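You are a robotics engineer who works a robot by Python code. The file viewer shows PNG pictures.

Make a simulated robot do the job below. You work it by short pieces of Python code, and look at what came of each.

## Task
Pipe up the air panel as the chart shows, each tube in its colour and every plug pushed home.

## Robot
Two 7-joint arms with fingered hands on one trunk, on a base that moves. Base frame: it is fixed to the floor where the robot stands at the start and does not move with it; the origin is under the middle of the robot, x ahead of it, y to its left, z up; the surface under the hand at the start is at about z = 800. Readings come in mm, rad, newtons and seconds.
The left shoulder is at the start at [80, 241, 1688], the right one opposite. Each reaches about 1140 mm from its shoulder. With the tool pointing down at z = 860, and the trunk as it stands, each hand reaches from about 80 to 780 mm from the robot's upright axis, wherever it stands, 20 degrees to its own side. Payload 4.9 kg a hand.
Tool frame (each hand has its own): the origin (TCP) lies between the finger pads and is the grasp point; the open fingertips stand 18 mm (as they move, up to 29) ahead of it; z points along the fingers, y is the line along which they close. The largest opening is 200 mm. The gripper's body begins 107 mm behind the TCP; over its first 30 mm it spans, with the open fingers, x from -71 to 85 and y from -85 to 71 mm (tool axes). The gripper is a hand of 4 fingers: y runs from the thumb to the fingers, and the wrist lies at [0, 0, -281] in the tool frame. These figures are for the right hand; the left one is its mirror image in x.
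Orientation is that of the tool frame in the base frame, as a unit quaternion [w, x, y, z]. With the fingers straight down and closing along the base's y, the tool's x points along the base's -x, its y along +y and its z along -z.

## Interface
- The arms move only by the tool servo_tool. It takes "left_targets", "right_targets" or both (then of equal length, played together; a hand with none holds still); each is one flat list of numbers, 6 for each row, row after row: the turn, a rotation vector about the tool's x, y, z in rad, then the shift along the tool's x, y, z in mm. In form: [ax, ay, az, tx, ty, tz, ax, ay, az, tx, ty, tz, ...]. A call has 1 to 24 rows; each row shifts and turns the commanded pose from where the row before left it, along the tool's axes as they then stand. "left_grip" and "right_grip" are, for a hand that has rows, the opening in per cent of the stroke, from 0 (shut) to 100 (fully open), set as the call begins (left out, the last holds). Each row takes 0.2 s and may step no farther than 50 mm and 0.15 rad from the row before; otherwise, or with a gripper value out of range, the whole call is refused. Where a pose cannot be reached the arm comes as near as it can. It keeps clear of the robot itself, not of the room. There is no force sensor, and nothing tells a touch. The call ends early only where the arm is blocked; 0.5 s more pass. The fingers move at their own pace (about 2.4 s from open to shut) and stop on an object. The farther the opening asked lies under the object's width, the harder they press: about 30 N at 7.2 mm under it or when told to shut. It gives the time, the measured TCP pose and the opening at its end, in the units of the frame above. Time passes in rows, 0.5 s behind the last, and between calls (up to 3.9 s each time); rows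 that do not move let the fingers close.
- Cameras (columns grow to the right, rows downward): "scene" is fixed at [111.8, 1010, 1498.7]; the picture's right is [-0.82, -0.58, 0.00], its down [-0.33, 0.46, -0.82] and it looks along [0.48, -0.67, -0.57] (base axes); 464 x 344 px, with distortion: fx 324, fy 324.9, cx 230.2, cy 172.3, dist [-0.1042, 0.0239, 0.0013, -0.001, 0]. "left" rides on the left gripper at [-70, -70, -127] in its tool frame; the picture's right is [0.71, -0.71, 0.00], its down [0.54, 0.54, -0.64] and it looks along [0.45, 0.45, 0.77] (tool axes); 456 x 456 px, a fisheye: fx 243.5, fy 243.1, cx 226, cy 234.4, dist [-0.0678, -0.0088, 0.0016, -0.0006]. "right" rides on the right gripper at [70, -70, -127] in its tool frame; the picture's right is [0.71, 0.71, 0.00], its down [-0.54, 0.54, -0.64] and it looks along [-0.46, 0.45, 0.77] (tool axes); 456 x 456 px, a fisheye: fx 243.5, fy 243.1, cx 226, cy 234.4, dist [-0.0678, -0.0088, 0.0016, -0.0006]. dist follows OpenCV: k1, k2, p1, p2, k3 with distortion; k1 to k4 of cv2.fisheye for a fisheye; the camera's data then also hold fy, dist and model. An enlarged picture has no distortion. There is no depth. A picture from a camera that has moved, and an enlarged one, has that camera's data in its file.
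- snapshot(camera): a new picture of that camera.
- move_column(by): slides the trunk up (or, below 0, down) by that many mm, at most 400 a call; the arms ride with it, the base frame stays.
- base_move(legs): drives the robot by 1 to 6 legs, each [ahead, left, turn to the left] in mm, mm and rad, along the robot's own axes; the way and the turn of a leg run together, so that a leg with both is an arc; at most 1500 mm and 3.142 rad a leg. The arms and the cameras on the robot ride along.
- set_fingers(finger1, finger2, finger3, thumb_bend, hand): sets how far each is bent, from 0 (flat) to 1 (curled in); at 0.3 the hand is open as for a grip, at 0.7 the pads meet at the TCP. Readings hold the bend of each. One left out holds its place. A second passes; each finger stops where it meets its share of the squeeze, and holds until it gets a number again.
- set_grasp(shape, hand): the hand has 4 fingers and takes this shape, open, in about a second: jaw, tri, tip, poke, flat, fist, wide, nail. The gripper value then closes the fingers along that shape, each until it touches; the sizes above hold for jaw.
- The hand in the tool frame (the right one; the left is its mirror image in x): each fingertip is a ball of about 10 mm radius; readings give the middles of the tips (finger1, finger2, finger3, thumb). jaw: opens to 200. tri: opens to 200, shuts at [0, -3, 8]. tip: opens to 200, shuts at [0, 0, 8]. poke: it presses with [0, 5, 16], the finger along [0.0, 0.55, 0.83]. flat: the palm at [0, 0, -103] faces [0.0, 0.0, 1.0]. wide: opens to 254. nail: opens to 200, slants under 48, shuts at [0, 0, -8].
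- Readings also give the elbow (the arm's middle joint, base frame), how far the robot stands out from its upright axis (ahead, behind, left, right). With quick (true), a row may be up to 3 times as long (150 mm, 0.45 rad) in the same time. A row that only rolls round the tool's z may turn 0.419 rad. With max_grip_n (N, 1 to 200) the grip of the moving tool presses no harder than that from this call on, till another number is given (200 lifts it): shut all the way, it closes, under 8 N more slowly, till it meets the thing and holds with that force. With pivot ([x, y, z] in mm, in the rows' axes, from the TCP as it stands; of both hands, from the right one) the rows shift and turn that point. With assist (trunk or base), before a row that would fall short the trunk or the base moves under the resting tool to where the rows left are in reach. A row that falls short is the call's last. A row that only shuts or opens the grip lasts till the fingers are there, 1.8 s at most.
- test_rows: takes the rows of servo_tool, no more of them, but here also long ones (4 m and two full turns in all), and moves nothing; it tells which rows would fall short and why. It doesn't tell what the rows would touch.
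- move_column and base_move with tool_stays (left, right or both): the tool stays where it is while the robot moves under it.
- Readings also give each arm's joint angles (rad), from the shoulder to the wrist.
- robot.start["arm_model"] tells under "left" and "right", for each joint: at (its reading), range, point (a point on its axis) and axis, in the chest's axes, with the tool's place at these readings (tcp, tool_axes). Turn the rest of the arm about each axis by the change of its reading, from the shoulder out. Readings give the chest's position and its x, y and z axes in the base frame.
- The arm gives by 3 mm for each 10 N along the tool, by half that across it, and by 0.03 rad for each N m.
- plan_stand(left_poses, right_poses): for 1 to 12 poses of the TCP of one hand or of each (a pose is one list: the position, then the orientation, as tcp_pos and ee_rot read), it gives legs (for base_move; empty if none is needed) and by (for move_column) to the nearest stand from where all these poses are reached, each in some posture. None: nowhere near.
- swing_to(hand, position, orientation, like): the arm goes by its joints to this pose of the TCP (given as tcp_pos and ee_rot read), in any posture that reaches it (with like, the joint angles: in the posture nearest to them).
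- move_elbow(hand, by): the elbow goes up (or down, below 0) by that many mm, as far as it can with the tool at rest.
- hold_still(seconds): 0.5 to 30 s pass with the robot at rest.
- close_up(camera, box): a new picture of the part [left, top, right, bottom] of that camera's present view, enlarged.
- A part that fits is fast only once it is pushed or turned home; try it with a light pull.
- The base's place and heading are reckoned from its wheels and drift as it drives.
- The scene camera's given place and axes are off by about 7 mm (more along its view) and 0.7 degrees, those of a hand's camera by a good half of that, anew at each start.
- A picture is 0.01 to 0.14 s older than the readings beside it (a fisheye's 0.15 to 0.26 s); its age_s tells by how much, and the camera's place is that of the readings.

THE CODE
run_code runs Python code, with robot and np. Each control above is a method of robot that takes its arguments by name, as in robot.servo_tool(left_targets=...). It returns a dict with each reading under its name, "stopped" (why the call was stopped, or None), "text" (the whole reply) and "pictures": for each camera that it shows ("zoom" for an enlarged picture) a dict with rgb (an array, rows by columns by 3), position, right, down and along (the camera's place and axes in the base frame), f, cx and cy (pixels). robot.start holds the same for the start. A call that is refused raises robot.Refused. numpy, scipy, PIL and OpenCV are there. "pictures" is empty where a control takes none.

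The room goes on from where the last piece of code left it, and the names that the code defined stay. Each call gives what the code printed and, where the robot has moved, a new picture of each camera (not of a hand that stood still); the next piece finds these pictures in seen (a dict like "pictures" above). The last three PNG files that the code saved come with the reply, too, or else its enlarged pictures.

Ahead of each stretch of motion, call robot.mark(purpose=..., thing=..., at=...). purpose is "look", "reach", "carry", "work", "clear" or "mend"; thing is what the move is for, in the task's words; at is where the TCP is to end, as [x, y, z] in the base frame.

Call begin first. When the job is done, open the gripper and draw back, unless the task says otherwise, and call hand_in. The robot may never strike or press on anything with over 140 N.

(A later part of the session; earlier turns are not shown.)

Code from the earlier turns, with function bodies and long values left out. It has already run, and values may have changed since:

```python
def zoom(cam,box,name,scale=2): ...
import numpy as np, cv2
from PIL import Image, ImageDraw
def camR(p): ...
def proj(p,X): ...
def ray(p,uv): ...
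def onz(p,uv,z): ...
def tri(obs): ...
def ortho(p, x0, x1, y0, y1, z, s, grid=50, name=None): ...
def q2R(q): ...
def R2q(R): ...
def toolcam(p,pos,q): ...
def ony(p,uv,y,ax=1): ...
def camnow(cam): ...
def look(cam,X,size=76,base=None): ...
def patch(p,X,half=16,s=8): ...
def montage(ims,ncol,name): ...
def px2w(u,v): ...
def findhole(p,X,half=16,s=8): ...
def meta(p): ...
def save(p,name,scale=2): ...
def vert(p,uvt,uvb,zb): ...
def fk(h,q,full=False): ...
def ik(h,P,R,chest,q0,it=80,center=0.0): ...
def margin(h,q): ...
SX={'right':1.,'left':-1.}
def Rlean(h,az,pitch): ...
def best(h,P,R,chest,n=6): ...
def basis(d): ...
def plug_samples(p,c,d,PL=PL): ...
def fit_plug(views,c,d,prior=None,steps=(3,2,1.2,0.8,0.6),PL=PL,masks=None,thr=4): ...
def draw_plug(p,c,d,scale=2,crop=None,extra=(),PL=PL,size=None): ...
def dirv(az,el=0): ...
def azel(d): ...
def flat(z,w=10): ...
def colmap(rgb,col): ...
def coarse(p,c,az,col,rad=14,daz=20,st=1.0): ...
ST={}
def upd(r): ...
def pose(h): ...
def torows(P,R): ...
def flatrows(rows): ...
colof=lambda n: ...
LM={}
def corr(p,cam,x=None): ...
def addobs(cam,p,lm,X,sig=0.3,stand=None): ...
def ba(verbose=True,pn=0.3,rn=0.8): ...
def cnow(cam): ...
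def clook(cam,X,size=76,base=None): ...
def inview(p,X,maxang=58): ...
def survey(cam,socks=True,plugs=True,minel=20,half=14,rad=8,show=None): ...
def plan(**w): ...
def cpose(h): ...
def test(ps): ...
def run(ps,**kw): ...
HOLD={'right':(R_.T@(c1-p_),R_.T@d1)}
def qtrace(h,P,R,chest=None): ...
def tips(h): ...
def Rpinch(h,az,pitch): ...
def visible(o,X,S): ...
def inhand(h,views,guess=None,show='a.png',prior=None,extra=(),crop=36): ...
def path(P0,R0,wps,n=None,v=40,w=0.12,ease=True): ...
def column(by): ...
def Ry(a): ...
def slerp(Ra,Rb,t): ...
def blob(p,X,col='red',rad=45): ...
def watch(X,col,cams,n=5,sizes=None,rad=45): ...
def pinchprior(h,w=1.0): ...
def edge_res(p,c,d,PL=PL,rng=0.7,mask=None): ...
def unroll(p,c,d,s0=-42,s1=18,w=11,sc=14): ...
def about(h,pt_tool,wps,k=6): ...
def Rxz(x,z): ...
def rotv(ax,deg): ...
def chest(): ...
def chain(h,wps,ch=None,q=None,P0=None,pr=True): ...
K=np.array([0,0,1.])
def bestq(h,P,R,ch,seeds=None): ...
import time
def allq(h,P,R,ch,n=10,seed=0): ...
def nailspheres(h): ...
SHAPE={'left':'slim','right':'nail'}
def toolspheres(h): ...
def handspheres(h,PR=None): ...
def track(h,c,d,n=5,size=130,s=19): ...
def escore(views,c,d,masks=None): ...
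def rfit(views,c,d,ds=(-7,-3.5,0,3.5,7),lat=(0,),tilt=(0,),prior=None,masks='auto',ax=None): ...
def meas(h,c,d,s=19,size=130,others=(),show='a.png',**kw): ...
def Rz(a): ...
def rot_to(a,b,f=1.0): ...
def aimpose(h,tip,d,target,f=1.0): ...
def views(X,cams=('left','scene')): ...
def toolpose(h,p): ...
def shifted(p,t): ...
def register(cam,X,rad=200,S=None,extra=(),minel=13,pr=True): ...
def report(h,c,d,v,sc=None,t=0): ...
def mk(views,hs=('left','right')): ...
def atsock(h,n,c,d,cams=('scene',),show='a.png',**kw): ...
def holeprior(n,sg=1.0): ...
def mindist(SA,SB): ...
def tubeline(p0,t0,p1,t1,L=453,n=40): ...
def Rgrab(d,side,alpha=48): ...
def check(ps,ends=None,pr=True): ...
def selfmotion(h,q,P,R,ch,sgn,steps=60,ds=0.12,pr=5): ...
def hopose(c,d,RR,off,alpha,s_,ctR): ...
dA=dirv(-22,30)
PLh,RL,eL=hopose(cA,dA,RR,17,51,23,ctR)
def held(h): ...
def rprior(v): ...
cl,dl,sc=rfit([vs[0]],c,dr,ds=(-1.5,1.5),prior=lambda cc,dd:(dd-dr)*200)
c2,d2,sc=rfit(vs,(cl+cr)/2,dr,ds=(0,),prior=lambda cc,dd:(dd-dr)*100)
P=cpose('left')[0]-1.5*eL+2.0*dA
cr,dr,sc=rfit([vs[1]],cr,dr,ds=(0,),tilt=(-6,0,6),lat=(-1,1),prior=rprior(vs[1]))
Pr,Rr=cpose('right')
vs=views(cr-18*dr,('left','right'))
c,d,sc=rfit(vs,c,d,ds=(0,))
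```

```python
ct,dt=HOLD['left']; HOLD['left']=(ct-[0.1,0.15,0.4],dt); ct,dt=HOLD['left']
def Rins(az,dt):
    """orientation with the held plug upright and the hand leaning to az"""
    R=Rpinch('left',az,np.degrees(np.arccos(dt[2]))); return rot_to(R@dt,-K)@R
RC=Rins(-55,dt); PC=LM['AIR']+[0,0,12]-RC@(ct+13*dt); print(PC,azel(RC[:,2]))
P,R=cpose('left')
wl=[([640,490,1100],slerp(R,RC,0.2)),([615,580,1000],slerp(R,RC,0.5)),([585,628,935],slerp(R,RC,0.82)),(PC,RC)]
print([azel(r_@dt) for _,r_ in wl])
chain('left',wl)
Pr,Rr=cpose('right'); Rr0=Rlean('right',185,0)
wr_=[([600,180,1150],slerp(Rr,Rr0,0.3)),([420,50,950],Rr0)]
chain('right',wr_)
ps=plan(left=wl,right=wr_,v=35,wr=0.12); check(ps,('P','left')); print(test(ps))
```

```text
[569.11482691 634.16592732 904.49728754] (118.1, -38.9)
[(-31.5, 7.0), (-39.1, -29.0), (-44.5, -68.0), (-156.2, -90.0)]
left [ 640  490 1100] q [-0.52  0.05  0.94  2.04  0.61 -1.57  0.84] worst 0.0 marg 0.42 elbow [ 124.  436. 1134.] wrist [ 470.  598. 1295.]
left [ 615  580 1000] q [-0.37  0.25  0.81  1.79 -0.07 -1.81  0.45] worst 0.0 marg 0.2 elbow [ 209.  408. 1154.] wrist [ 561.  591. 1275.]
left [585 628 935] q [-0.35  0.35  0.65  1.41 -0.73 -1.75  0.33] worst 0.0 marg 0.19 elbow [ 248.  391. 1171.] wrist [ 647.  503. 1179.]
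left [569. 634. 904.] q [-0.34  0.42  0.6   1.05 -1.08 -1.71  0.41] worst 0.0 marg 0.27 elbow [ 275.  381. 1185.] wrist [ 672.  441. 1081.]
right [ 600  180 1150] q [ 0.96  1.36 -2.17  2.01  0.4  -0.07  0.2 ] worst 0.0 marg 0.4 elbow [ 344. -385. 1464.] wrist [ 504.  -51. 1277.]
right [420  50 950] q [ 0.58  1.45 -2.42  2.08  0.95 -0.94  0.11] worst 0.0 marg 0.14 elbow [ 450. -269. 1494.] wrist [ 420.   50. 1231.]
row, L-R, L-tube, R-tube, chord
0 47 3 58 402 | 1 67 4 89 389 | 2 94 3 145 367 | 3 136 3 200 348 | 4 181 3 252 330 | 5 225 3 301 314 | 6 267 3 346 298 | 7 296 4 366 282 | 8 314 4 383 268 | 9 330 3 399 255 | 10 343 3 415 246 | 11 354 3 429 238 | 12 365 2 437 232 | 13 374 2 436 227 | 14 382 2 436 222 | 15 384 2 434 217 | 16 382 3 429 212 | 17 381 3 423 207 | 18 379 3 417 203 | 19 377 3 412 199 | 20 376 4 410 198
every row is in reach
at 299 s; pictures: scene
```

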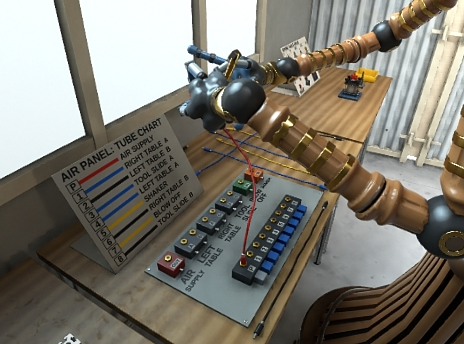

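```python
def part(ps,a,b): return {h:(P[a:b+1],R[a:b+1]) for h,(P,R) in ps.items()}
def tipdist(h): T=np.array(ST[h+'_fingertips']); return float(np.linalg.norm(T[1]-T[3]))
robot.mark(purpose='carry',thing='red tube plug to AIR SUPPLY',at=PC.tolist())
run(ps); print(ST['left_fingertips'],tipdist('left'),ST['left_elbow'])
c,d=held('left')
c,d,tl,v=atsock('left','AIR',c,d,cams=('scene',),tilt=(-15,0,15),ds=(-2,2))
```

```text
left at [568.  636.6 906.7] err [-1.1  2.4  2.2] [1. 0. 2.] q [-0.272, 0.377, 0.459, 1.105, -1.004, -1.759, 0.408] t 304.5
right at [421.1  49.2 949.2] err [ 1.1 -0.8 -0.8] [2. 4. 3.] q [0.637, 1.4, -2.381, 2.093, 0.934, -1.005, 0.059] t 304.5
[[-34.0, 0.0, -38.3], [-0.8, 13.2, 5.8], [-25.8, 0.2, -57.7], [0.1, -4.1, 3.7]] 17.450214898390218 [265.1, 394.7, 1175.5]
reg left [-0.   1.   0.8] sd [0.1 0.5 0.4] [('AIR', 0.0), ('LTA', 0.0), ('LTB', 0.1)]
left plug [569.  640.4 867.1] (-28.3, -85.5) 4.7 | tool [-28.1   0.9  26.4] [-0.82 -0.03  0.57] alpha 54.9 | s 35.3 out 1.8 y -2.7 tipdist 17.5
   tip-hole [ 1.7 -3.2  9.9] axis at mouth [ 2.4 -3.6] gap 22.9
left plug [569.7 644.5 866.7] (52.8, -81.0) 1.5 | tool [-26.6   3.6  29.3] [-0.74  0.08  0.67] alpha 47.9 | s 35.8 out 0.5 y -3.8 tipdist 17.5
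   tip-hole [2.8 3.  9.6] axis at mouth [3.7 4.2] gap 22.4
at 305 s; pictures: scene, right, left, a.png
```

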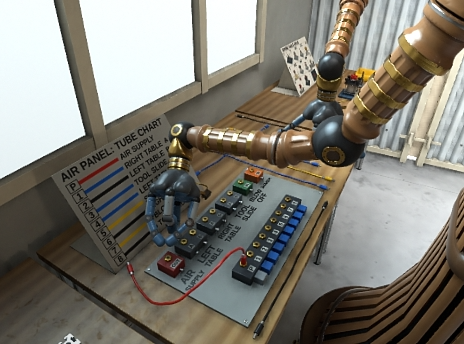

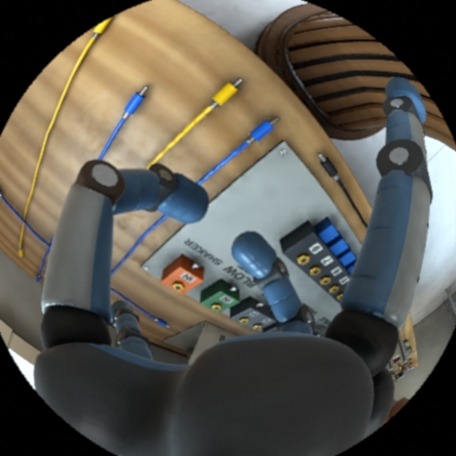

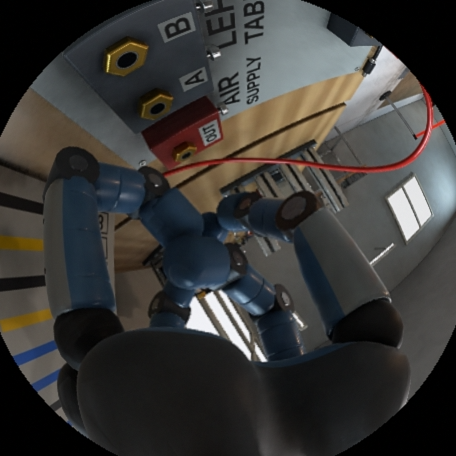

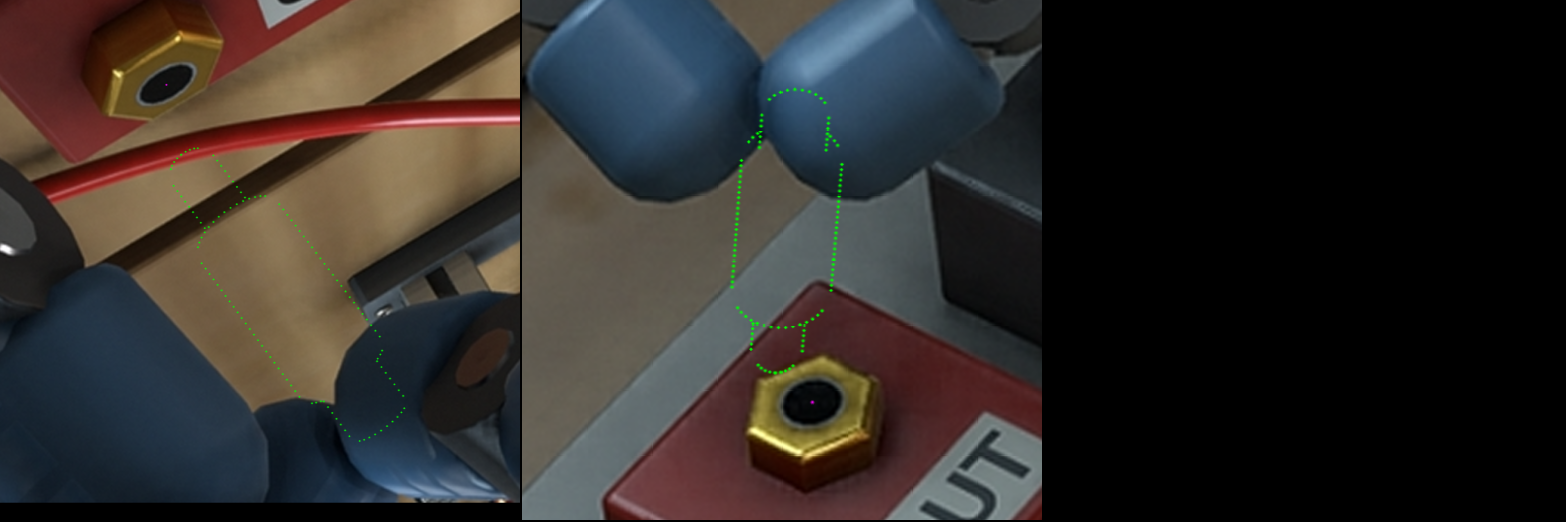

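```python
zs=corr(robot.close_up(camera='scene',box=[110,200,290,334])['pictures']['zoom'],'scene')
Image.fromarray(cv2.resize(zs['rgb'],None,fx=2.4,fy=2.4,interpolation=cv2.INTER_CUBIC)).save('a.png')
def Rjaw(h,az,tilt=32):
    """four-finger hand leaning to az by tilt, camera diagonal on the lower side"""
    return Rlean(h,az,tilt)@Rz(45*SX[h])
for h in('left','right'): print(h,azel(Rjaw(h,-50)@np.array([70*SX[h],-70,0])/99))
ch=np.array([-30,430,1480.]); t0=time.time()
def bq(h,P,R,seeds):
    o=[]
    for s_ in seeds:
        q,e1,e2=ik(h,np.array(P,float),R,ch,s_,it=50,center=0.1)
        if e1<2 and e2<0.01: o.append((round(margin(h,q),2),q.round(2).tolist(),(fk(h,q,True)[2][3]+ch).round(0).tolist()))
    return max(o) if o else None
SR_=[[0.6,0.8,-1.5,1.5,0.5,-1.3,-2],[0,0.5,0,1.2,0,-1.5,-2],[0.9,1,-2,1.5,1,-1,-1.5]]
for n,az in(('AIR',-55),('LTA',-50),('RTA',-50),('SHK',-50),('1',-155),('8',-155)): print(n,bq('right',LM[n]+[0,0,22],Rjaw('right',az),SR_))
SL_=[[0,0.2,0,2,0.5,-1.3,1],[0.8,0.8,-1.2,2,0.5,-1,1],[0.5,0.3,-0.5,2,1,-1,0]]
for P,az,t in(([410,640,860],175,35),([500,640,1150],150,60),([520,560,1170],130,60),([540,200,1170],110,55),([520,60,880],100,50)): print(P,bq('left',P,Rjaw('left',az,t),SL_))
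```

```text
left (-50.0, -32.0)
right (-50.0, -32.0)
AIR (0.84, [0.06, 0.94, -1.47, 1.03, 1.54, -1.17, -2.15], [411.0, 206.0, 1222.0])
LTA (0.73, [0.19, 0.95, -1.53, 1.08, 1.58, -1.23, -2.27], [412.0, 159.0, 1225.0])
RTA (0.66, [0.42, 0.96, -1.62, 1.2, 1.59, -1.28, -2.35], [396.0, 78.0, 1225.0])
SHK (0.23, [0.82, 1.04, -1.68, 1.11, 1.66, -1.46, -2.78], [336.0, -63.0, 1250.0])
1 (0.48, [-0.42, -0.27, -0.34, 2.08, -0.25, -1.29, -0.49], [-36.0, 167.0, 1039.0])
8 (0.33, [-0.06, -0.47, 0.07, 2.24, 0.26, -1.26, -1.23], [-121.0, 174.0, 1062.0])
[410, 640, 860] (0.3, [0.55, -0.64, -0.32, 2.26, 0.06, -1.09, -1.23], [-148.0, 537.0, 1097.0])
[500, 640, 1150] (0.0, [1.66, 1.28, -2.14, 2.57, 0.23, -0.67, 0.07], [43.0, 1093.0, 1331.0])
[520, 560, 1170] (0.12, [1.43, 1.34, -2.0, 2.45, 0.7, -0.49, -0.32], [140.0, 1092.0, 1361.0])
[540, 200, 1170] (0.5, [0.48, 1.3, -1.76, 2.07, 0.72, -0.69, -0.12], [444.0, 830.0, 1356.0])
[520, 60, 880] (1.22, [-0.07, 0.46, -1.01, 1.34, 0.77, -0.79, -1.3], [259.0, 620.0, 1090.0])
at 305 s; pictures: a.png
```

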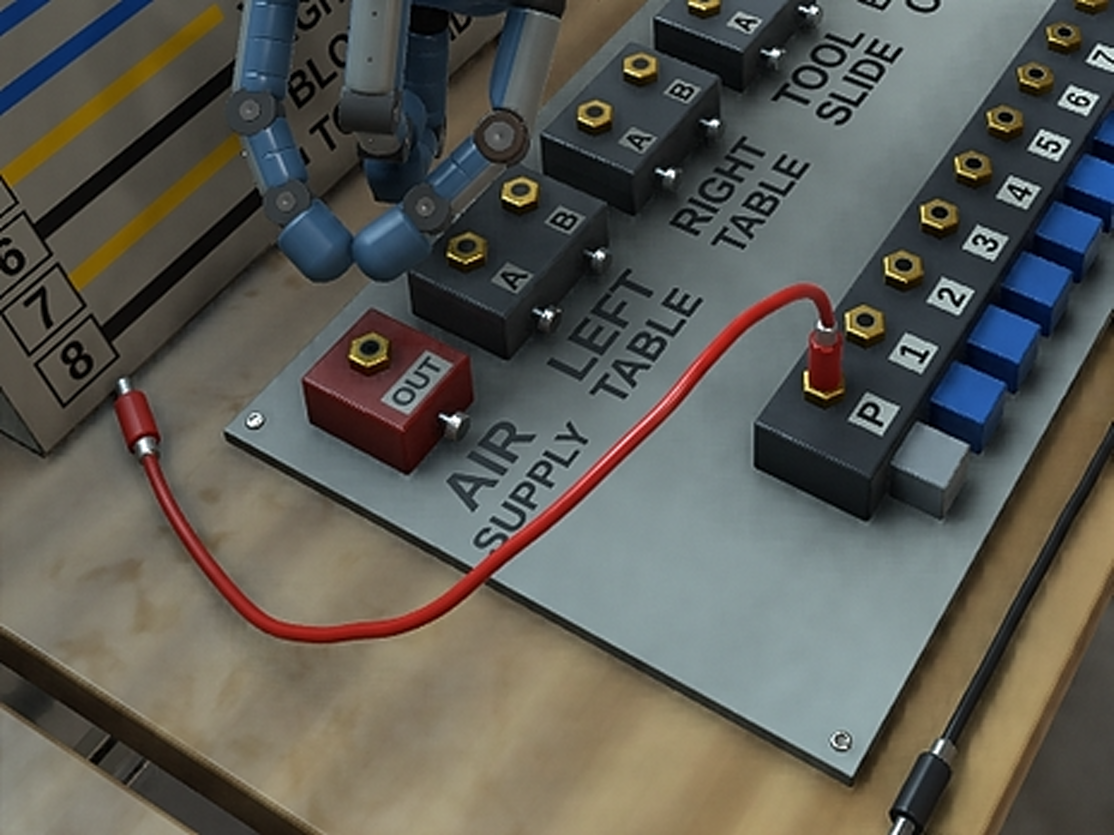

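```python
pl=cnow('left'); ml=cv2.GaussianBlur(colmap(pl['rgb'],'red').astype(np.float32),(0,0),1.2)
pts=np.array([(822,300),(800,291),(770,303),(740,327),(700,368),(660,414),(620,455),(570,503),(520,545),(470,582),(420,618),(370,630),(300,634),(250,612),(200,550),(155,470),(130,400)])/2.4
for u in pts:
    zz=np.arange(795,930,1.); X=np.array([onz(zs,u,z) for z in zz]); U=proj(pl,X).astype(np.float32); m=cv2.remap(ml,U[None,:,0],U[None,:,1],cv2.INTER_LINEAR,borderValue=-1)[0]
    j=m.argmax(); print(X[j].round(0),round(float(m[j]),1),U[j].round(0),onz(zs,u,803).round(0))
ch=np.array([-5,190,1490.])
SR_=[[0.6,0.8,-1.5,1.5,0.5,-1.3,-2],[0,0.5,0,1.2,0,-1.5,-1],[0.9,1,-2,1.5,1,-1,-1.5]]
for n,az in(('AIR',-105),('LTA',-100),('RTA',-100),('SHK',-100),('1',-140),('8',-140)): print(n,bq('right',LM[n]+[0,0,22],Rjaw('right',az),SR_))
for P,az,t in(([430,620,855],160,30),([520,660,1150],150,65),([520,560,1170],140,65),([500,300,1170],120,60),([520,60,880],100,50),([520,-240,880],100,50)): print(P,bq('left',P,Rjaw('left',az,t),SL_))
```

```text
[394. 556. 908.] 1.0 [429.  99.] [444. 474. 803.]
[400. 564. 917.] 0.7 [429. 114.] [456. 475. 803.]
[401. 583. 926.] 0.7 [423. 133.] [463. 490. 803.]
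[406. 596. 922.] -1.0 [410. 136.] [466. 510. 803.]
[403. 626. 929.] -1.0 [398. 155.] [467. 540. 803.]
[402. 652. 929.] -0.7 [385. 164.] [466. 572. 803.]
[404. 673. 926.] 0.9 [372. 169.] [466. 599. 803.]
[411. 693. 916.] 0.9 [355. 169.] [468. 631. 803.]
[421. 710. 902.] 0.9 [336. 167.] [472. 659. 803.]
[433. 724. 887.] 0.8 [318. 165.] [477. 684. 803.]
[447. 738. 870.] 0.7 [298. 162.] [482. 708. 803.]
[467. 745. 854.] 0.5 [276. 160.] [495. 723. 803.]
[499. 752. 832.] 0.4 [244. 159.] [516. 741. 803.]
[529. 752. 819.] 0.9 [218. 161.] [539. 746. 803.]
[582. 735. 796.] 1.0 [169. 162.] [577. 738. 803.]
[541. 770. 916.] -1.0 [249. 236.] [623. 722. 803.]
[668. 700. 795.] -1.0 [ 96. 191.] [662. 704. 803.]
AIR (0.83, [-0.43, 0.89, -1.25, 0.86, 0.9, -0.79, -0.85], [378.0, 132.0, 1221.0])
LTA (1.04, [-0.2, 0.83, -1.33, 1.08, 0.92, -0.86, -0.98], [393.0, 55.0, 1198.0])
RTA (1.07, [0.12, 0.76, -1.45, 1.33, 0.89, -0.94, -1.03], [384.0, -47.0, 1171.0])
SHK (0.79, [0.9, 0.8, -1.77, 1.63, 1.11, -1.01, -1.43], [298.0, -272.0, 1173.0])
1 (0.71, [-0.66, 0.15, -0.53, 1.67, -0.19, -1.3, -0.28], [137.0, 26.0, 1053.0])
8 (0.46, [-0.31, -0.33, -0.27, 2.11, -0.01, -1.24, -0.94], [-36.0, -74.0, 1054.0])
[430, 620, 855] (0.5, [0.27, -0.31, 0.41, 2.06, 0.55, -1.48, -1.74], [-31.0, 419.0, 1053.0])
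[520, 660, 1150] (0.22, [1.13, 0.07, -0.13, 2.16, 1.19, -1.79, -1.72], [107.0, 494.0, 1048.0])
[520, 560, 1170] (0.19, [1.68, 1.79, -2.3, 2.27, 0.97, 0.26, -0.56], [50.0, 873.0, 1561.0])
[500, 300, 1170] (0.11, [1.4, 1.45, -2.08, 2.46, 0.82, -0.32, -0.48], [180.0, 859.0, 1417.0])
[520, 60, 880] (0.74, [-0.19, -0.03, -0.18, 1.74, 0.76, -1.27, -1.89], [95.0, 418.0, 1042.0])
[520, -240, 880] (1.19, [-0.23, 0.53, -1.02, 1.22, 0.74, -0.69, -1.17], [301.0, 340.0, 1117.0])
at 305 s; pictures: none, as the robot has not moved
```

```python
TP0=np.array([403,655,927.]); RLc=Rjaw('left',180,35); Pcage=TP0+16*RLc[:,2]
P,R=cpose('left'); Ppre=Pcage+[0,0,88+55]
Pr,Rr=cpose('right'); RJ=Rjaw('right',-85,32)
ps=plan(left=[([540,635,985],slerp(R,RLc,0.3)),(Ppre,RLc)],right=[([520,200,1030],RJ)],v=35); print(test(ps)); chain('left',[([540,635,985],slerp(R,RLc,0.3)),(Ppre,RLc)])
robot.mark(purpose='mend',thing='red tube',at=Ppre.tolist())
run(ps); print(ST['left_elbow'],ST['right_elbow'])
upd(robot.set_grasp(shape='jaw',hand='left')); upd(robot.set_grasp(shape='jaw',hand='right')); print(ST['left_fingertips'],ST['right_fingertips'])
```

```text
every row is in reach
left [540 635 985] q [-0.4   0.05  0.46  1.78 -0.75 -1.71 -0.07] worst 0.0 marg 0.26 elbow [ 130.  423. 1134.] wrist [ 539.  450. 1196.]
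left [ 412.  655. 1057.] q [-0.31 -0.57  0.83  2.34  0.61 -1.32 -1.07] worst 0.0 marg 0.22 elbow [-130.  524. 1187.] wrist [ 251.  655. 1287.]
left at [ 413.   655.2 1060.4] err [0.8 0.2 3.5] [-2. -3.  2.] q [-0.243, -0.541, 0.805, 2.354, 0.6, -1.344, -1.103] t 308.9
right at [ 520.4  200.  1028.1] err [ 0.4  0.  -1.9] [-2.  5. -2.] q [0.606, 1.473, -2.244, 1.906, 1.468, -0.45, -1.199] t 308.9
[-126.5, 511.0, 1179.5] [450.4, -275.4, 1508.8]
[[-110.4, 0.1, 8.5], [-0.2, 109.0, 9.4], [108.5, 0.2, 8.7], [0.3, -110.1, 7.8]] [[110.5, 0.6, 7.5], [0.5, 108.5, 8.5], [-111.5, 0.1, 7.4], [0.3, -107.1, 9.3]]
at 311 s; pictures: scene, right, left
```

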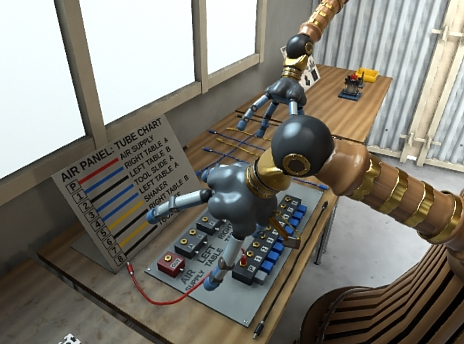

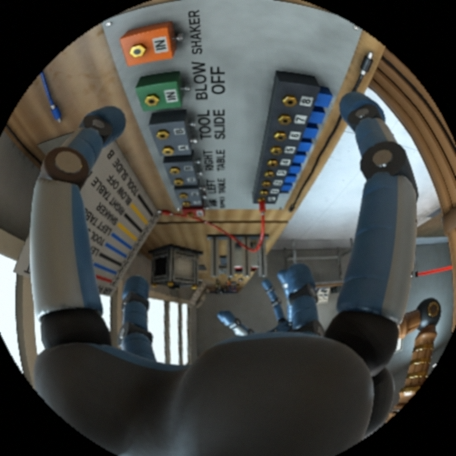

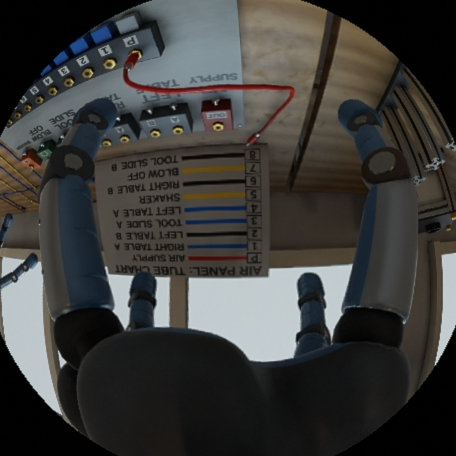

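```python
def tubepts(cams,X,col,rad=45,ax=1,vals=(-30,0,30),size=None):
    vs=[clook(c_,X,size or int(np.clip(243*200/np.linalg.norm(X-cnow(c_)['position']),76,300))) for c_ in cams]
    ms=[cv2.distanceTransform((colmap(v['rgb'],col)>0).astype(np.uint8),cv2.DIST_L2,3) for v in vs]; ms=[cv2.GaussianBlur(np.minimum(m,8),(0,0),2) for m in ms]; ms=[m/(m.max()+1e-6) for m in ms]
    o=np.arange(-rad,rad+.1,1.); A,B=np.meshgrid(o,o); out=[]
    for y in vals:
        G=np.insert(np.stack([A,B],-1),ax,y,axis=-1)+X; sc=1
        for v,m in zip(vs,ms):
            U=proj(v,G).astype(np.float32); sc=sc*cv2.remap(m,U[...,0],U[...,1],cv2.INTER_LINEAR)
        j=np.unravel_index(sc.argmax(),sc.shape); out.append(G[j]); print(G[j].round(0),round(float(sc[j]),2))
    return np.array(out),vs
o,vs=tubepts(('left','right'),TP0,'red',vals=(-50,-25,0,25,50))
column(-88); print(pose('left')[0],pose('right')[0],chest())
```

```text
[401. 605. 936.] 0.23
[401. 630. 937.] 0.13
[402. 655. 933.] 0.17
[409. 680. 922.] 0.17
[426. 705. 902.] 0.18
[413.9 655.5 972.7] [519.5 199.9 942.2] [  -8.4  191.4 1490.4]
at 313 s; pictures: scene, right, left, 1112_zoom.png, 1115_zoom.png
```

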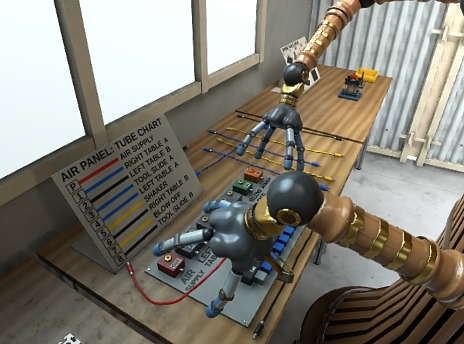

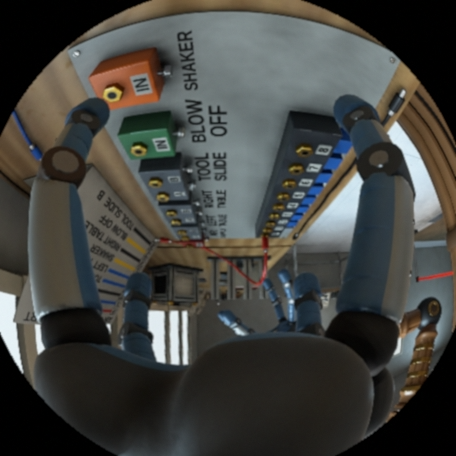

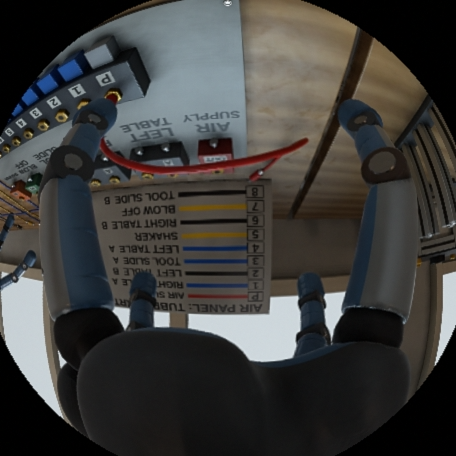

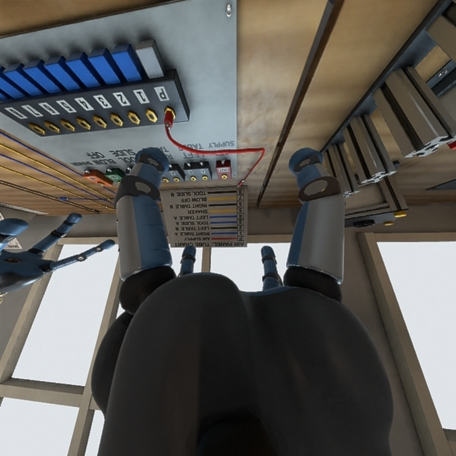

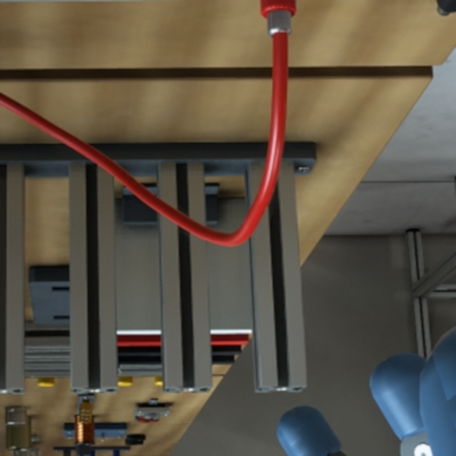

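```python
Pcage=np.array([402,648,934.])+20*RLc[:,2]
robot.mark(purpose='mend',thing='red tube',at=Pcage.tolist())
Pr,Rr=cpose('right')
run(plan(left=[(Pcage,RLc)],right=[([540,300,960],RJ)],n=6),left_grip=40,right_grip=30,max_grip_n=8); print(ST['left_fingertips'])
run(plan(left=[(Pcage,RLc)],n=1),left_grip=0); print(ST['left_fingertips'],ST['right_fingertips'])
```

```text
left at [415.3 648.7 920.9] err [1.8 0.7 3.3] [-2. -3.  2.] q [-0.222, -0.569, 0.712, 2.26, 0.564, -1.208, -1.119] t 314.2
right at [539.3 300.  959.5] err [-0.7  0.  -0.5] [-3.  6. -1.] q [0.417, 1.447, -2.143, 1.805, 1.461, -0.51, -1.07] t 314.2
[[-61.0, -0.4, 7.8], [0.2, 63.1, 7.6], [60.5, -0.1, 7.4], [-0.1, -72.9, 9.5]]
left at [415.3 648.8 920.9] err [1.8 0.8 3.3] [-2. -3.  2.] q [-0.222, -0.569, 0.712, 2.26, 0.564, -1.208, -1.119] t 317.7
[[-12.7, -0.2, 10.3], [0.3, 11.2, 10.2], [10.6, 0.3, 9.8], [0.6, -10.2, 10.3]] [[38.9, -0.2, 8.0], [0.5, 39.4, 8.8], [-40.1, -0.2, 7.9], [-0.6, -39.8, 8.9]]
at 318 s; pictures: scene, right, left
```

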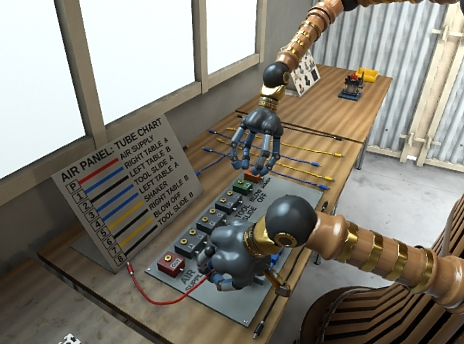

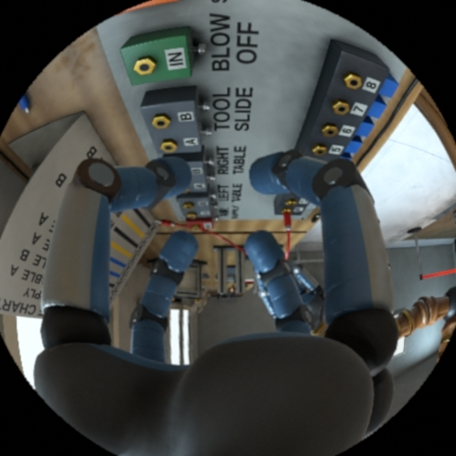

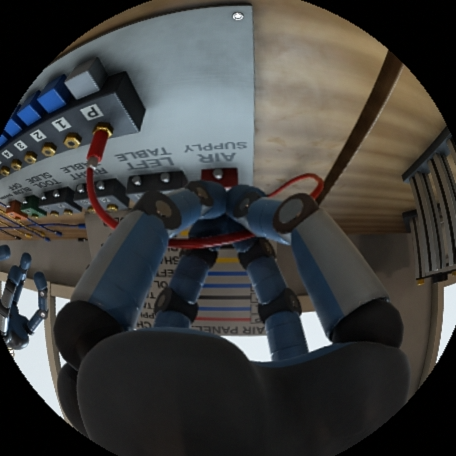

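```python
code='''
def jawspheres(h,r=None):
    T=np.array(ST[h+'_fingertips'],float); S=[]
    def ch_(pts,rad,n=4):
        pts=np.array(pts,float)
        for a,b in zip(pts[:-1],pts[1:]):
            for t in np.linspace(0,1,n): S.append([*(a+(b-a)*t),rad])
    for t in T:
        n=np.array([t[0],t[1],0]); y=np.linalg.norm(n); n/=y; e=np.cross(n,K)
        if r is not None: y=r; t=n*r+8*K
        k=max(0,1-(y-14)/110); dip=n*(y+21*k)+K*(8-np.sqrt(32**2-(21*k)**2)); pip=n*(55+y*0.45)-50*K; a=(dip-t)/np.linalg.norm(dip-t)
        for dx in(-3,3): ch_([t+a*2.5+e*dx,dip+e*dx],10)
        ch_([dip,pip,n*55-112*K],12.5,6)
    ch_([[0,0,-150],[0,0,-185]],50,2); ch_([[0,0,-215],[0,0,-281]],38,3)
    for x,y in((45,0),(-45,0),(0,45),(0,-45)): S.append([x,y,-138,30])
    S.append([70*SX[h],-70,-147,16])
    return np.array(S)
def toolspheres(h): return nailspheres(h) if SHAPE[h]=='nail' else jawspheres(h)
'''
exec(code); open('helper.py','a').write(code); SHAPE.update(left='jaw',right='jaw')
ch=chest()
for lean,cg,aazs in((135,[500,450,1105],(45,25)),(115,[510,470,1110],(25,5)),(105,[510,430,1100],(15,-5))):
    RL_=Rjaw('left',lean,58); PL_=np.array(cg)+12*RL_[:,2]
    for aaz in aazs:
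        G=np.array(cg)+75*dirv(aaz)-[0,0,165]
        print(lean,aaz,[(rl,mindist(handspheres('left',(PL_,RL_)),handspheres('right',(G-8*Rjaw('right',rl)[:,2],Rjaw('right',rl))))[0]) for rl in(-100,-85,-70,-55)])
    chain('left',[([480,630,1060],Rjaw('left',160,48)),(PL_,RL_)])
```

```text
135 45 [(-100, -33.5), (-85, -27.9), (-70, -15.6), (-55, -0.9)]
135 25 [(-100, -23.3), (-85, -9.4), (-70, 3.3), (-55, 16.6)]
left [ 480  630 1060] q [-0.47 -0.39  1.14  2.31  0.95 -1.45 -1.43] worst 0.0 marg 0.25 elbow [ -52.  535. 1069.] wrist [ 284.  701. 1248.]
left [ 507.  443. 1099.] q [-0.64 -0.38  1.    2.36  1.13 -1.4  -1.55] worst 0.0 marg 0.21 elbow [ -29.  547. 1067.] wrist [ 339.  611. 1247.]
115 25 [(-100, -24.6), (-85, -10.7), (-70, 3.7), (-55, 17.7)]
115 5 [(-100, -5.3), (-85, 7.7), (-70, 20.9), (-55, 33.6)]
left [ 480  630 1060] q [-0.47 -0.39  1.14  2.31  0.95 -1.45 -1.43] worst 0.0 marg 0.25 elbow [ -52.  535. 1069.] wrist [ 284.  701. 1248.]
left [ 514.  461. 1104.] q [-1.2  -0.42  1.56  2.14  1.42 -1.59 -1.76] worst 0.0 marg 0.27 elbow [  40.  617. 1082.] wrist [ 414.  677. 1252.]
105 15 [(-100, -15.6), (-85, -0.9), (-70, 13.1), (-55, 27.0)]
105 -5 [(-100, 3.3), (-85, 16.6), (-70, 29.5), (-55, 41.4)]
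left [ 480  630 1060] q [-0.47 -0.39  1.14  2.31  0.95 -1.45 -1.43] worst 0.0 marg 0.25 elbow [ -52.  535. 1069.] wrist [ 284.  701. 1248.]
left [ 513.  420. 1094.] q [-1.36 -0.47  1.58  2.08  1.48 -1.59 -1.82] worst 0.0 marg 0.27 elbow [  64.  639. 1092.] wrist [ 451.  650. 1242.]
at 318 s; pictures: none, as the robot has not moved
```

```python
RL_=Rjaw('left',112,58); PL_=np.array([510,445,1100.])+12*RL_[:,2]
Pr,Rr=cpose('right'); RJ=Rjaw('right',-72,32)
ps=plan(left=[([468,655,1005],Rjaw('left',170,45)),([492,615,1085],Rjaw('left',153,52)),(PL_,RL_)],right=[([610,360,960],RJ)],v=26,ease='soft'); check(ps); print(test(ps))
robot.mark(purpose='carry',thing='red tube',at=PL_.tolist())
run(ps); print(ST['left_fingertips'],ST['left_elbow'])
Y,last=watch(np.array([580,465,935.]),'red',['right','scene'],n=4,rad=70)
montage([last['right']['rgb'],last['scene']['rgb']],2,'a.png')
```

```text
row, L-R, L-tube, R-tube, chord
0 271 | 1 271 | 2 271 | 3 271 | 4 271 | 5 270 | 6 271 | 7 272 | 8 270 | 9 264 | 10 252 | 11 235 | 12 215 | 13 192 | 14 168 | 15 142 | 16 119 | 17 102 | 18 90 | 19 81 | 20 76
every row is in reach
left at [ 515.2  440.2 1093.6] err [ 1.4  4.6 -0. ] [ 5. -5. -2.] q [-1.196, -0.3, 1.585, 2.145, 1.351, -1.714, -1.81] t 322.8
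right at [610.6 360.4 959.4] err [ 0.6  0.4 -0.6] [0. 3. 0.] q [0.272, 1.328, -1.95, 1.433, 1.838, -0.761, -1.7] t 322.8
[[-14.9, -4.5, 10.8], [-2.9, 6.5, 9.6], [10.3, 1.3, 10.3], [0.0, -9.3, 9.9]] [57.1, 568.8, 1064.3]
right [[-18, -7, -10], [-19, -7, -10], [-18, -7, -10], [-18, -7, -10]]
scene [[22, 11, 9], [20, 8, 10], [16, 6, 9], [16, 6, 9]]
mean [626.3 460.8 921.1] [21.96, 21.96]
at 326 s; pictures: scene, right, left, a.png
```

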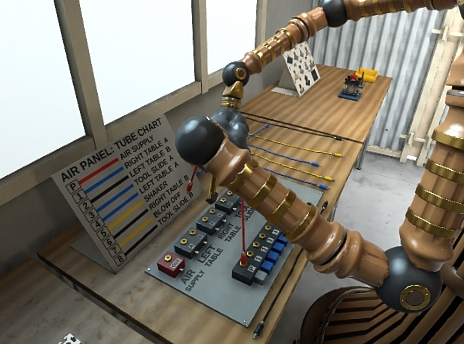

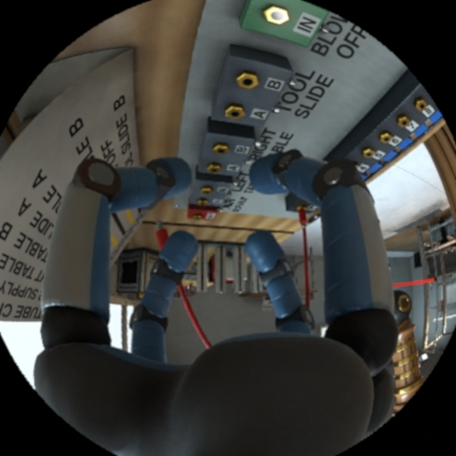

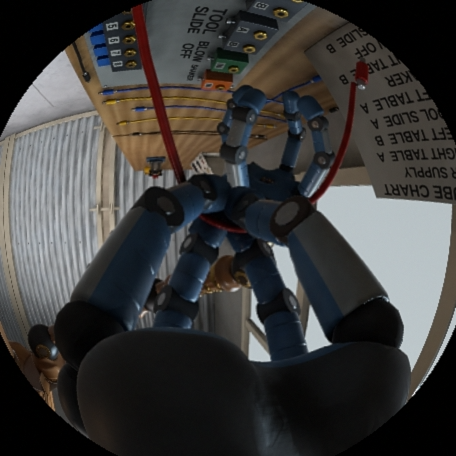

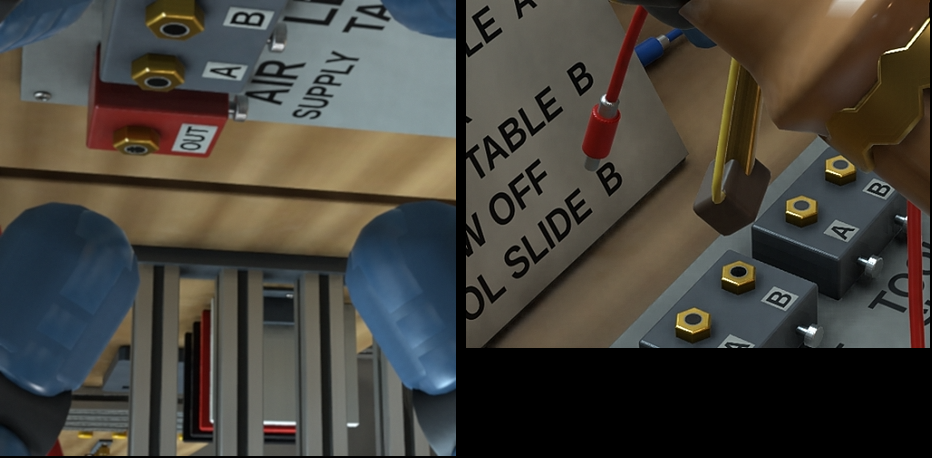

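```python
pL=cnow('left'); pR=cnow('right'); pS=cnow('scene')
Y,e=tri([(pL,(361,73)),(pR,(163,238)),(pS,(191,184))]); print(Y,e)
Y,last=watch(Y,'red',['left','right','scene'],n=2,rad=25)
vs=[last[k] for k in('left','right','scene')]
c,d,sc=rfit(vs,Y+13*dirv(20,-72),dirv(20,-72),ds=(-2,2)); print(c,azel(d),sc)
montage([draw_plug(v,c,d,3,60,size=450) for v in vs],3,'a.png')
```

```text
[641.78498545 467.31742662 942.54090955] [6.2, 1.46, 6.57]
left [[3, 2, 2], [3, 2, 2]]
right [[2, 0, 0], [2, 0, 0]]
scene [[-4, -2, -2], [-4, -2, -2]]
mean [641.8 473.3 937.8] [4.2, 1.55, 5.3]
[645.17304897 478.58105324 928.9344371 ] (22.9, -71.3) 4.0
at 326 s; pictures: a.png
```

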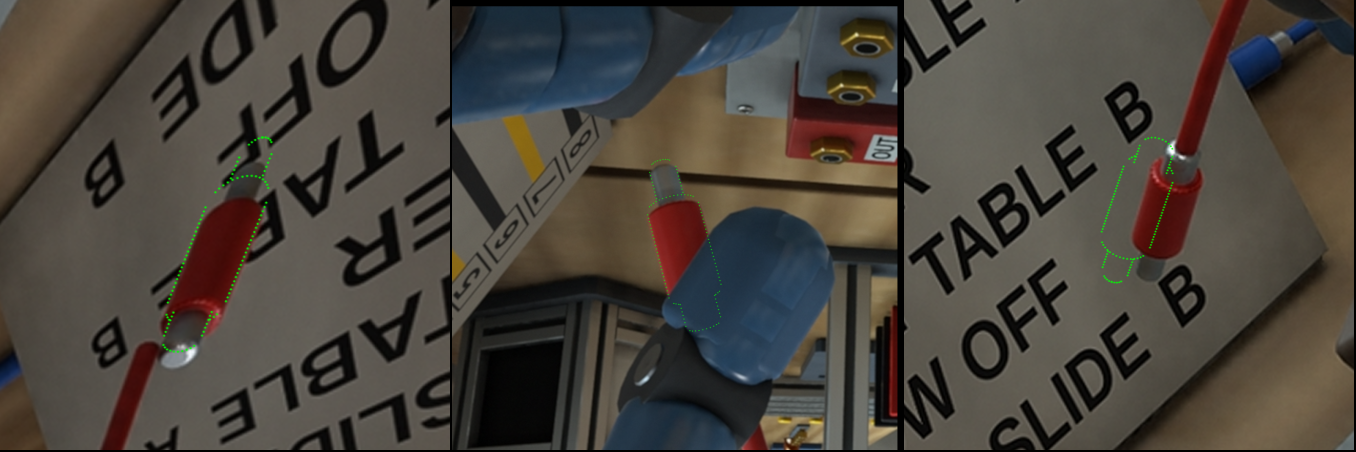

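```python
def grabpose(h,c,d,az,tilt=32,s=17):
    R=rot_to(-K,d)@Rjaw(h,az,tilt); return c-s*d-8*R[:,2],R,rot_to(-K,d)@dirv(az)
d=dirv(22,-72); c=np.array([641,473,938.])+13*d
for az in(-72,-60,-50):
    P,R,e=grabpose('right',c,d,az); print(az,mindist(handspheres('left'),handspheres('right',(P,R)))[0],azel(-R[:,2]),bq('right',P,R,[ST['right_joint angles']]))
P,R,e=grabpose('right',c,d,-62)
ps=plan(right=[(P+55*e,R),(P,R)],v=22); check(ps); print(test(ps))
robot.mark(purpose='reach',thing='red tube plug',at=P.tolist())
run(ps,right_grip=35); print(ST['right_fingertips'])
def jrep(h,c,d,v,sc=None,t=0):
    p_,R_=toolpose(h,v); p_=p_-t; ct,dt=R_.T@(c-p_),R_.T@d; s0=(ct[2]-8)/dt[2]; g=ct-s0*dt
    print(h,'plug',c.round(1),azel(d),sc,'| tool',ct.round(1),dt.round(2),'alpha',round(float(np.degrees(np.arccos(dt[2]))),1),'toward',round(float(np.degrees(np.arctan2(dt[1],dt[0])))),'| s',round(s0,1),'xy',g[:2].round(1)); return ct,dt
def jmeas(h,c,d,others=(),show='a.png',**kw):
    vs=views(c-14*d,(h,)+tuple(others)); c,d,sc=rfit(vs[:1],c,d,**kw); HOLD[h]=jrep(h,c,d,vs[0],sc)
    montage([draw_plug(v,c,d,3,45,size=500,extra=[pose(h)[0]+pose(h)[1]@np.array(t) for t in ST[h+'_fingertips']]) for v in vs],3,show); return c,d
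c,d=jmeas('right',c,d,others=('left','scene'),lat=(-5,0,5),ds=(-4,0,4))
```

```text
-72 34.2 (-97.3, 52.7) (0.76, [0.14, 1.17, -1.8, 1.34, 1.36, -0.63, -1.55], [475.0, -67.0, 1306.0])
-60 43.5 (-88.1, 56.0) (0.86, [0.09, 1.14, -1.71, 1.23, 1.51, -0.78, -1.91], [473.0, -47.0, 1300.0])
-50 51.0 (-79.9, 59.0) (0.86, [0.04, 1.14, -1.65, 1.14, 1.57, -0.9, -2.14], [472.0, -23.0, 1301.0])
row, L-R, L-tube, R-tube, chord
0 76 | 1 79 | 2 85 | 3 90 | 4 91 | 5 81 | 6 66 | 7 50 | 8 41
every row is in reach
right at [638.  468.  945.6] err [-1.9 -0.  -2.8] [-2.  0.  1.] q [0.079, 1.293, -1.93, 1.29, 1.66, -0.59, -1.82] t 327.5
[[44.7, -0.1, 8.0], [0.6, 44.2, 7.6], [-43.4, 0.3, 7.9], [0.0, -45.6, 8.1]]
right plug [646.9 479.7 932.7] (15.8, -71.0) 17.7 | tool [-3.  -7.4 18.5] [ 0.39 -0.41  0.83] alpha 34.1 toward -46 | s 12.6 xy [-7.8 -2.3]
at 329 s; pictures: scene, right, a.png
```

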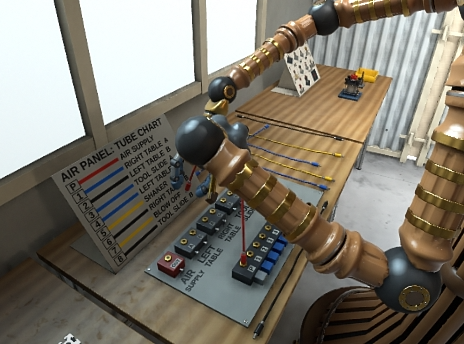

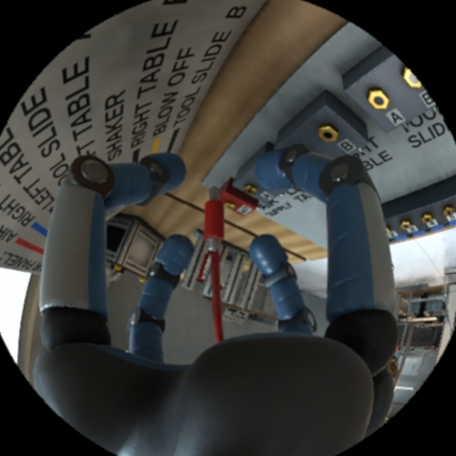

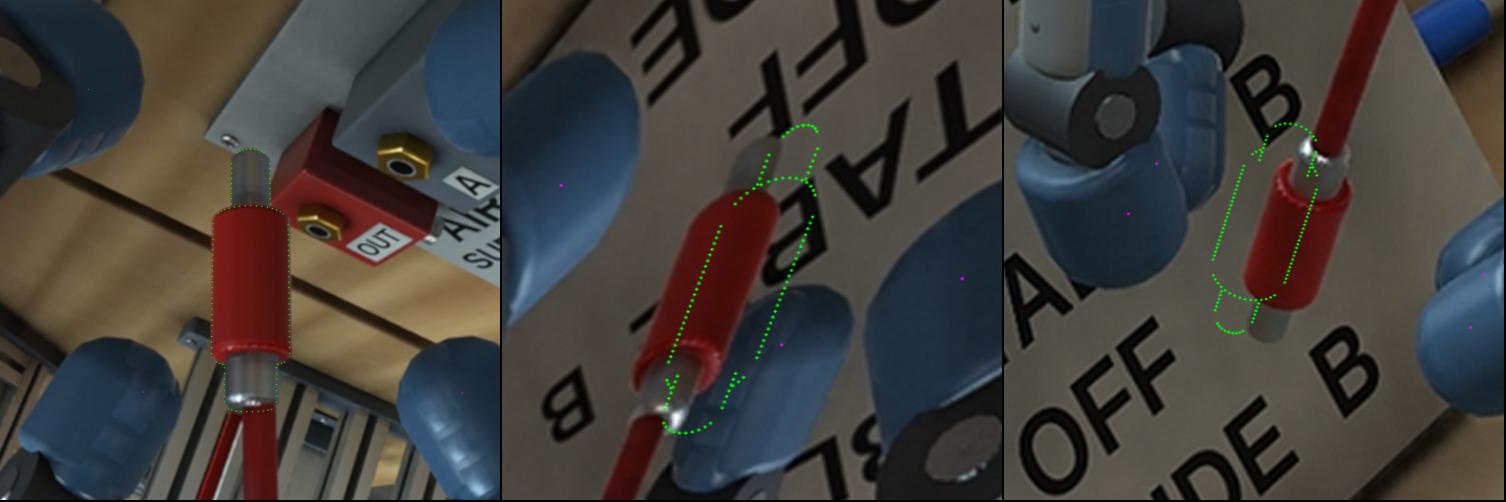

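```python
P,R=cpose('right'); P=P-6*d+R@np.array([-2,-2,0])
run(plan(right=[(P,R)],n=2),right_grip=0,max_grip_n=12); print(ST['right_fingertips'],ST['right_gripper_width'])
upd(robot.hold_still(seconds=0.6)); print(ST['right_fingertips'],ST['right_gripper_width'])
p_,R_=pose('right'); c,d=jmeas('right',p_+8*R_[:,2]+17*d,d,others=('left','scene'),ds=(-4,0,4),tilt=(-25,-12,0))
```

```text
right at [638.4 468.  953.7] err [-2.  -0.7 -1.2] [-1.  1.  3.] q [0.077, 1.312, -1.937, 1.299, 1.677, -0.586, -1.815] t 329.5
[[34.5, 0.3, 7.7], [-0.5, 35.2, 8.3], [-34.8, 0.0, 8.7], [-0.2, -35.7, 8.3]] 50.5
[[20.9, 0.0, 7.8], [0.1, 21.1, 8.2], [-21.0, -0.1, 7.8], [0.1, -23.1, 8.2]] 23.9
right plug [640.4 482.7 935.2] (85.1, -58.2) 17.2 | tool [-0.4 -1.4 23.8] [ 0.04 -0.06  1.  ] alpha 4.0 toward -58 | s 15.8 xy [-1.  -0.4]
at 331 s; pictures: scene, right, a.png
```

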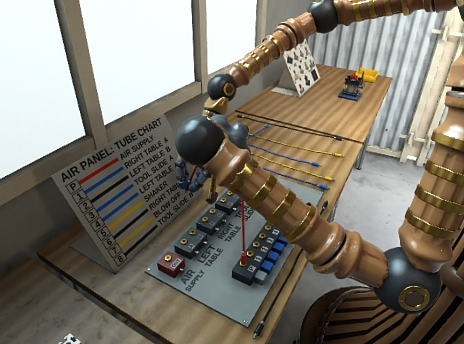

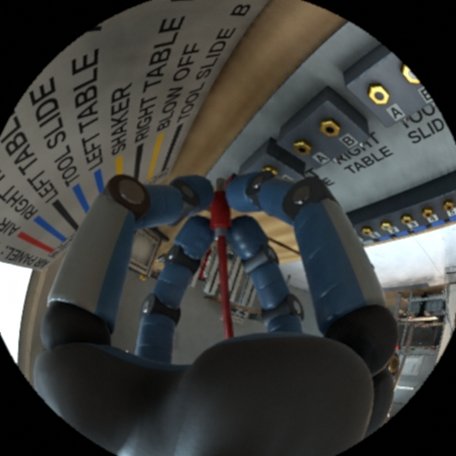

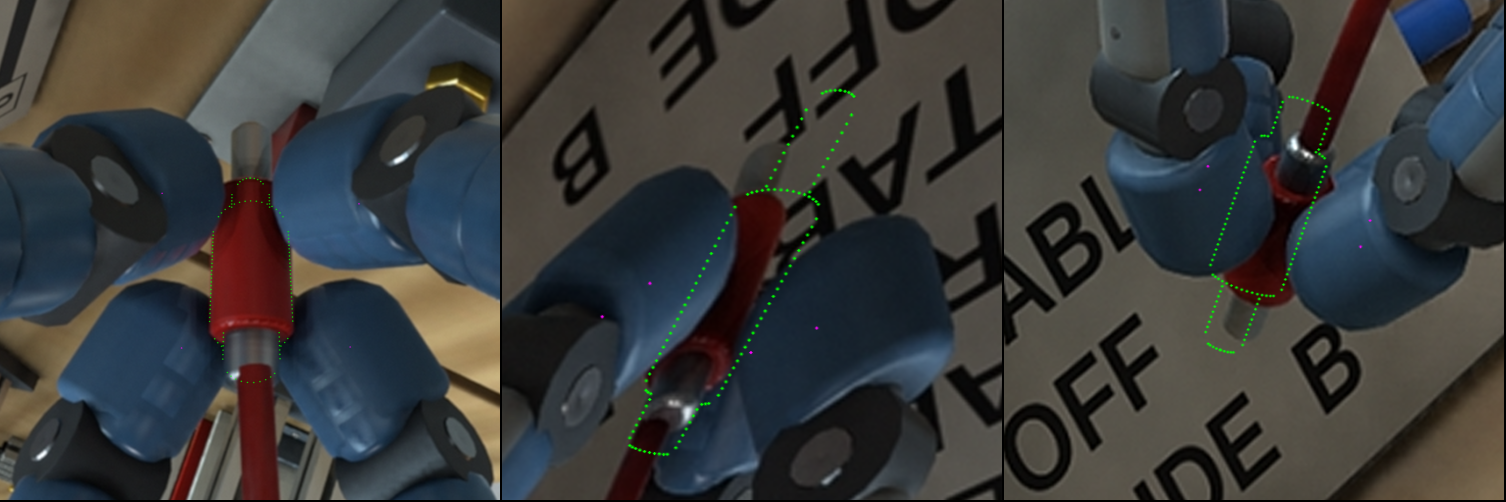

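```python
upd(robot.hold_still(seconds=0.5)); print(ST['right_fingertips'],ST['right_gripper_width'])
def jprior(h,v,t=0,sg=1.0):
    p_,R_=toolpose(h,v); g=p_-t+R_@np.array(ST[h+'_fingertips']).mean(0)
    return lambda c,d: (g-c-d*((g-c)@d))/sg
def jheld(h,alphas=(0,12,22,32),ss=(12,17,22),others=(),show='a.png'):
    p_,R_=pose(h); vs=views(p_+12*R_[:,2],(h,)+tuple(others)); p_,R_=toolpose(h,vs[0]); res=[]; M=mk(vs[:1]); pr=jprior(h,vs[0],sg=0.7)
    for a in alphas:
        dt=np.array([SX[h],-1,0])/2**.5*np.sin(np.radians(a))+K*np.cos(np.radians(a))
        for s_ in ss:
            c,d,q=fit_plug(vs[:1],p_+R_@(8*K+s_*dt),R_@dt,prior=pr,steps=(3,2,1.3,0.8),masks=M); res.append((escore(vs[:1],c,d,M),c,d))
    res.sort(key=lambda t:-t[0]); print([(round(sc,1),round(float(np.degrees(np.arccos(d@R_[:,2]))))) for sc,c,d in res[:6]])
    sc,c,d=res[0]; c,d,q=fit_plug(vs[:1],c,d,prior=pr,steps=(1,0.7,0.5),masks=M); HOLD[h]=jrep(h,c,d,vs[0],round(sc,1))
    montage([draw_plug(v,c,d,3,40,size=500) for v in vs],3,show); return c,d
c,d=jheld('right',others=('left','scene'))
```

```text
[[15.1, 0.3, 7.7], [0.6, 13.1, 7.4], [-13.3, 0.0, 7.6], [0.1, -16.5, 7.4]] 12.5
[(np.float64(19.5), 15), (np.float64(18.3), 18), (np.float64(14.1), 19), (np.float64(14.0), 19), (np.float64(13.7), 19), (np.float64(13.1), 17)]
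right plug [640.2 482.1 941.5] (96.7, -38.6) 19.5 | tool [-3.3 -0.4 18.2] [-0.26  0.14  0.95] alpha 17.5 toward 152 | s 10.7 xy [-0.5 -2. ]
at 331 s; pictures: scene, a.png
```

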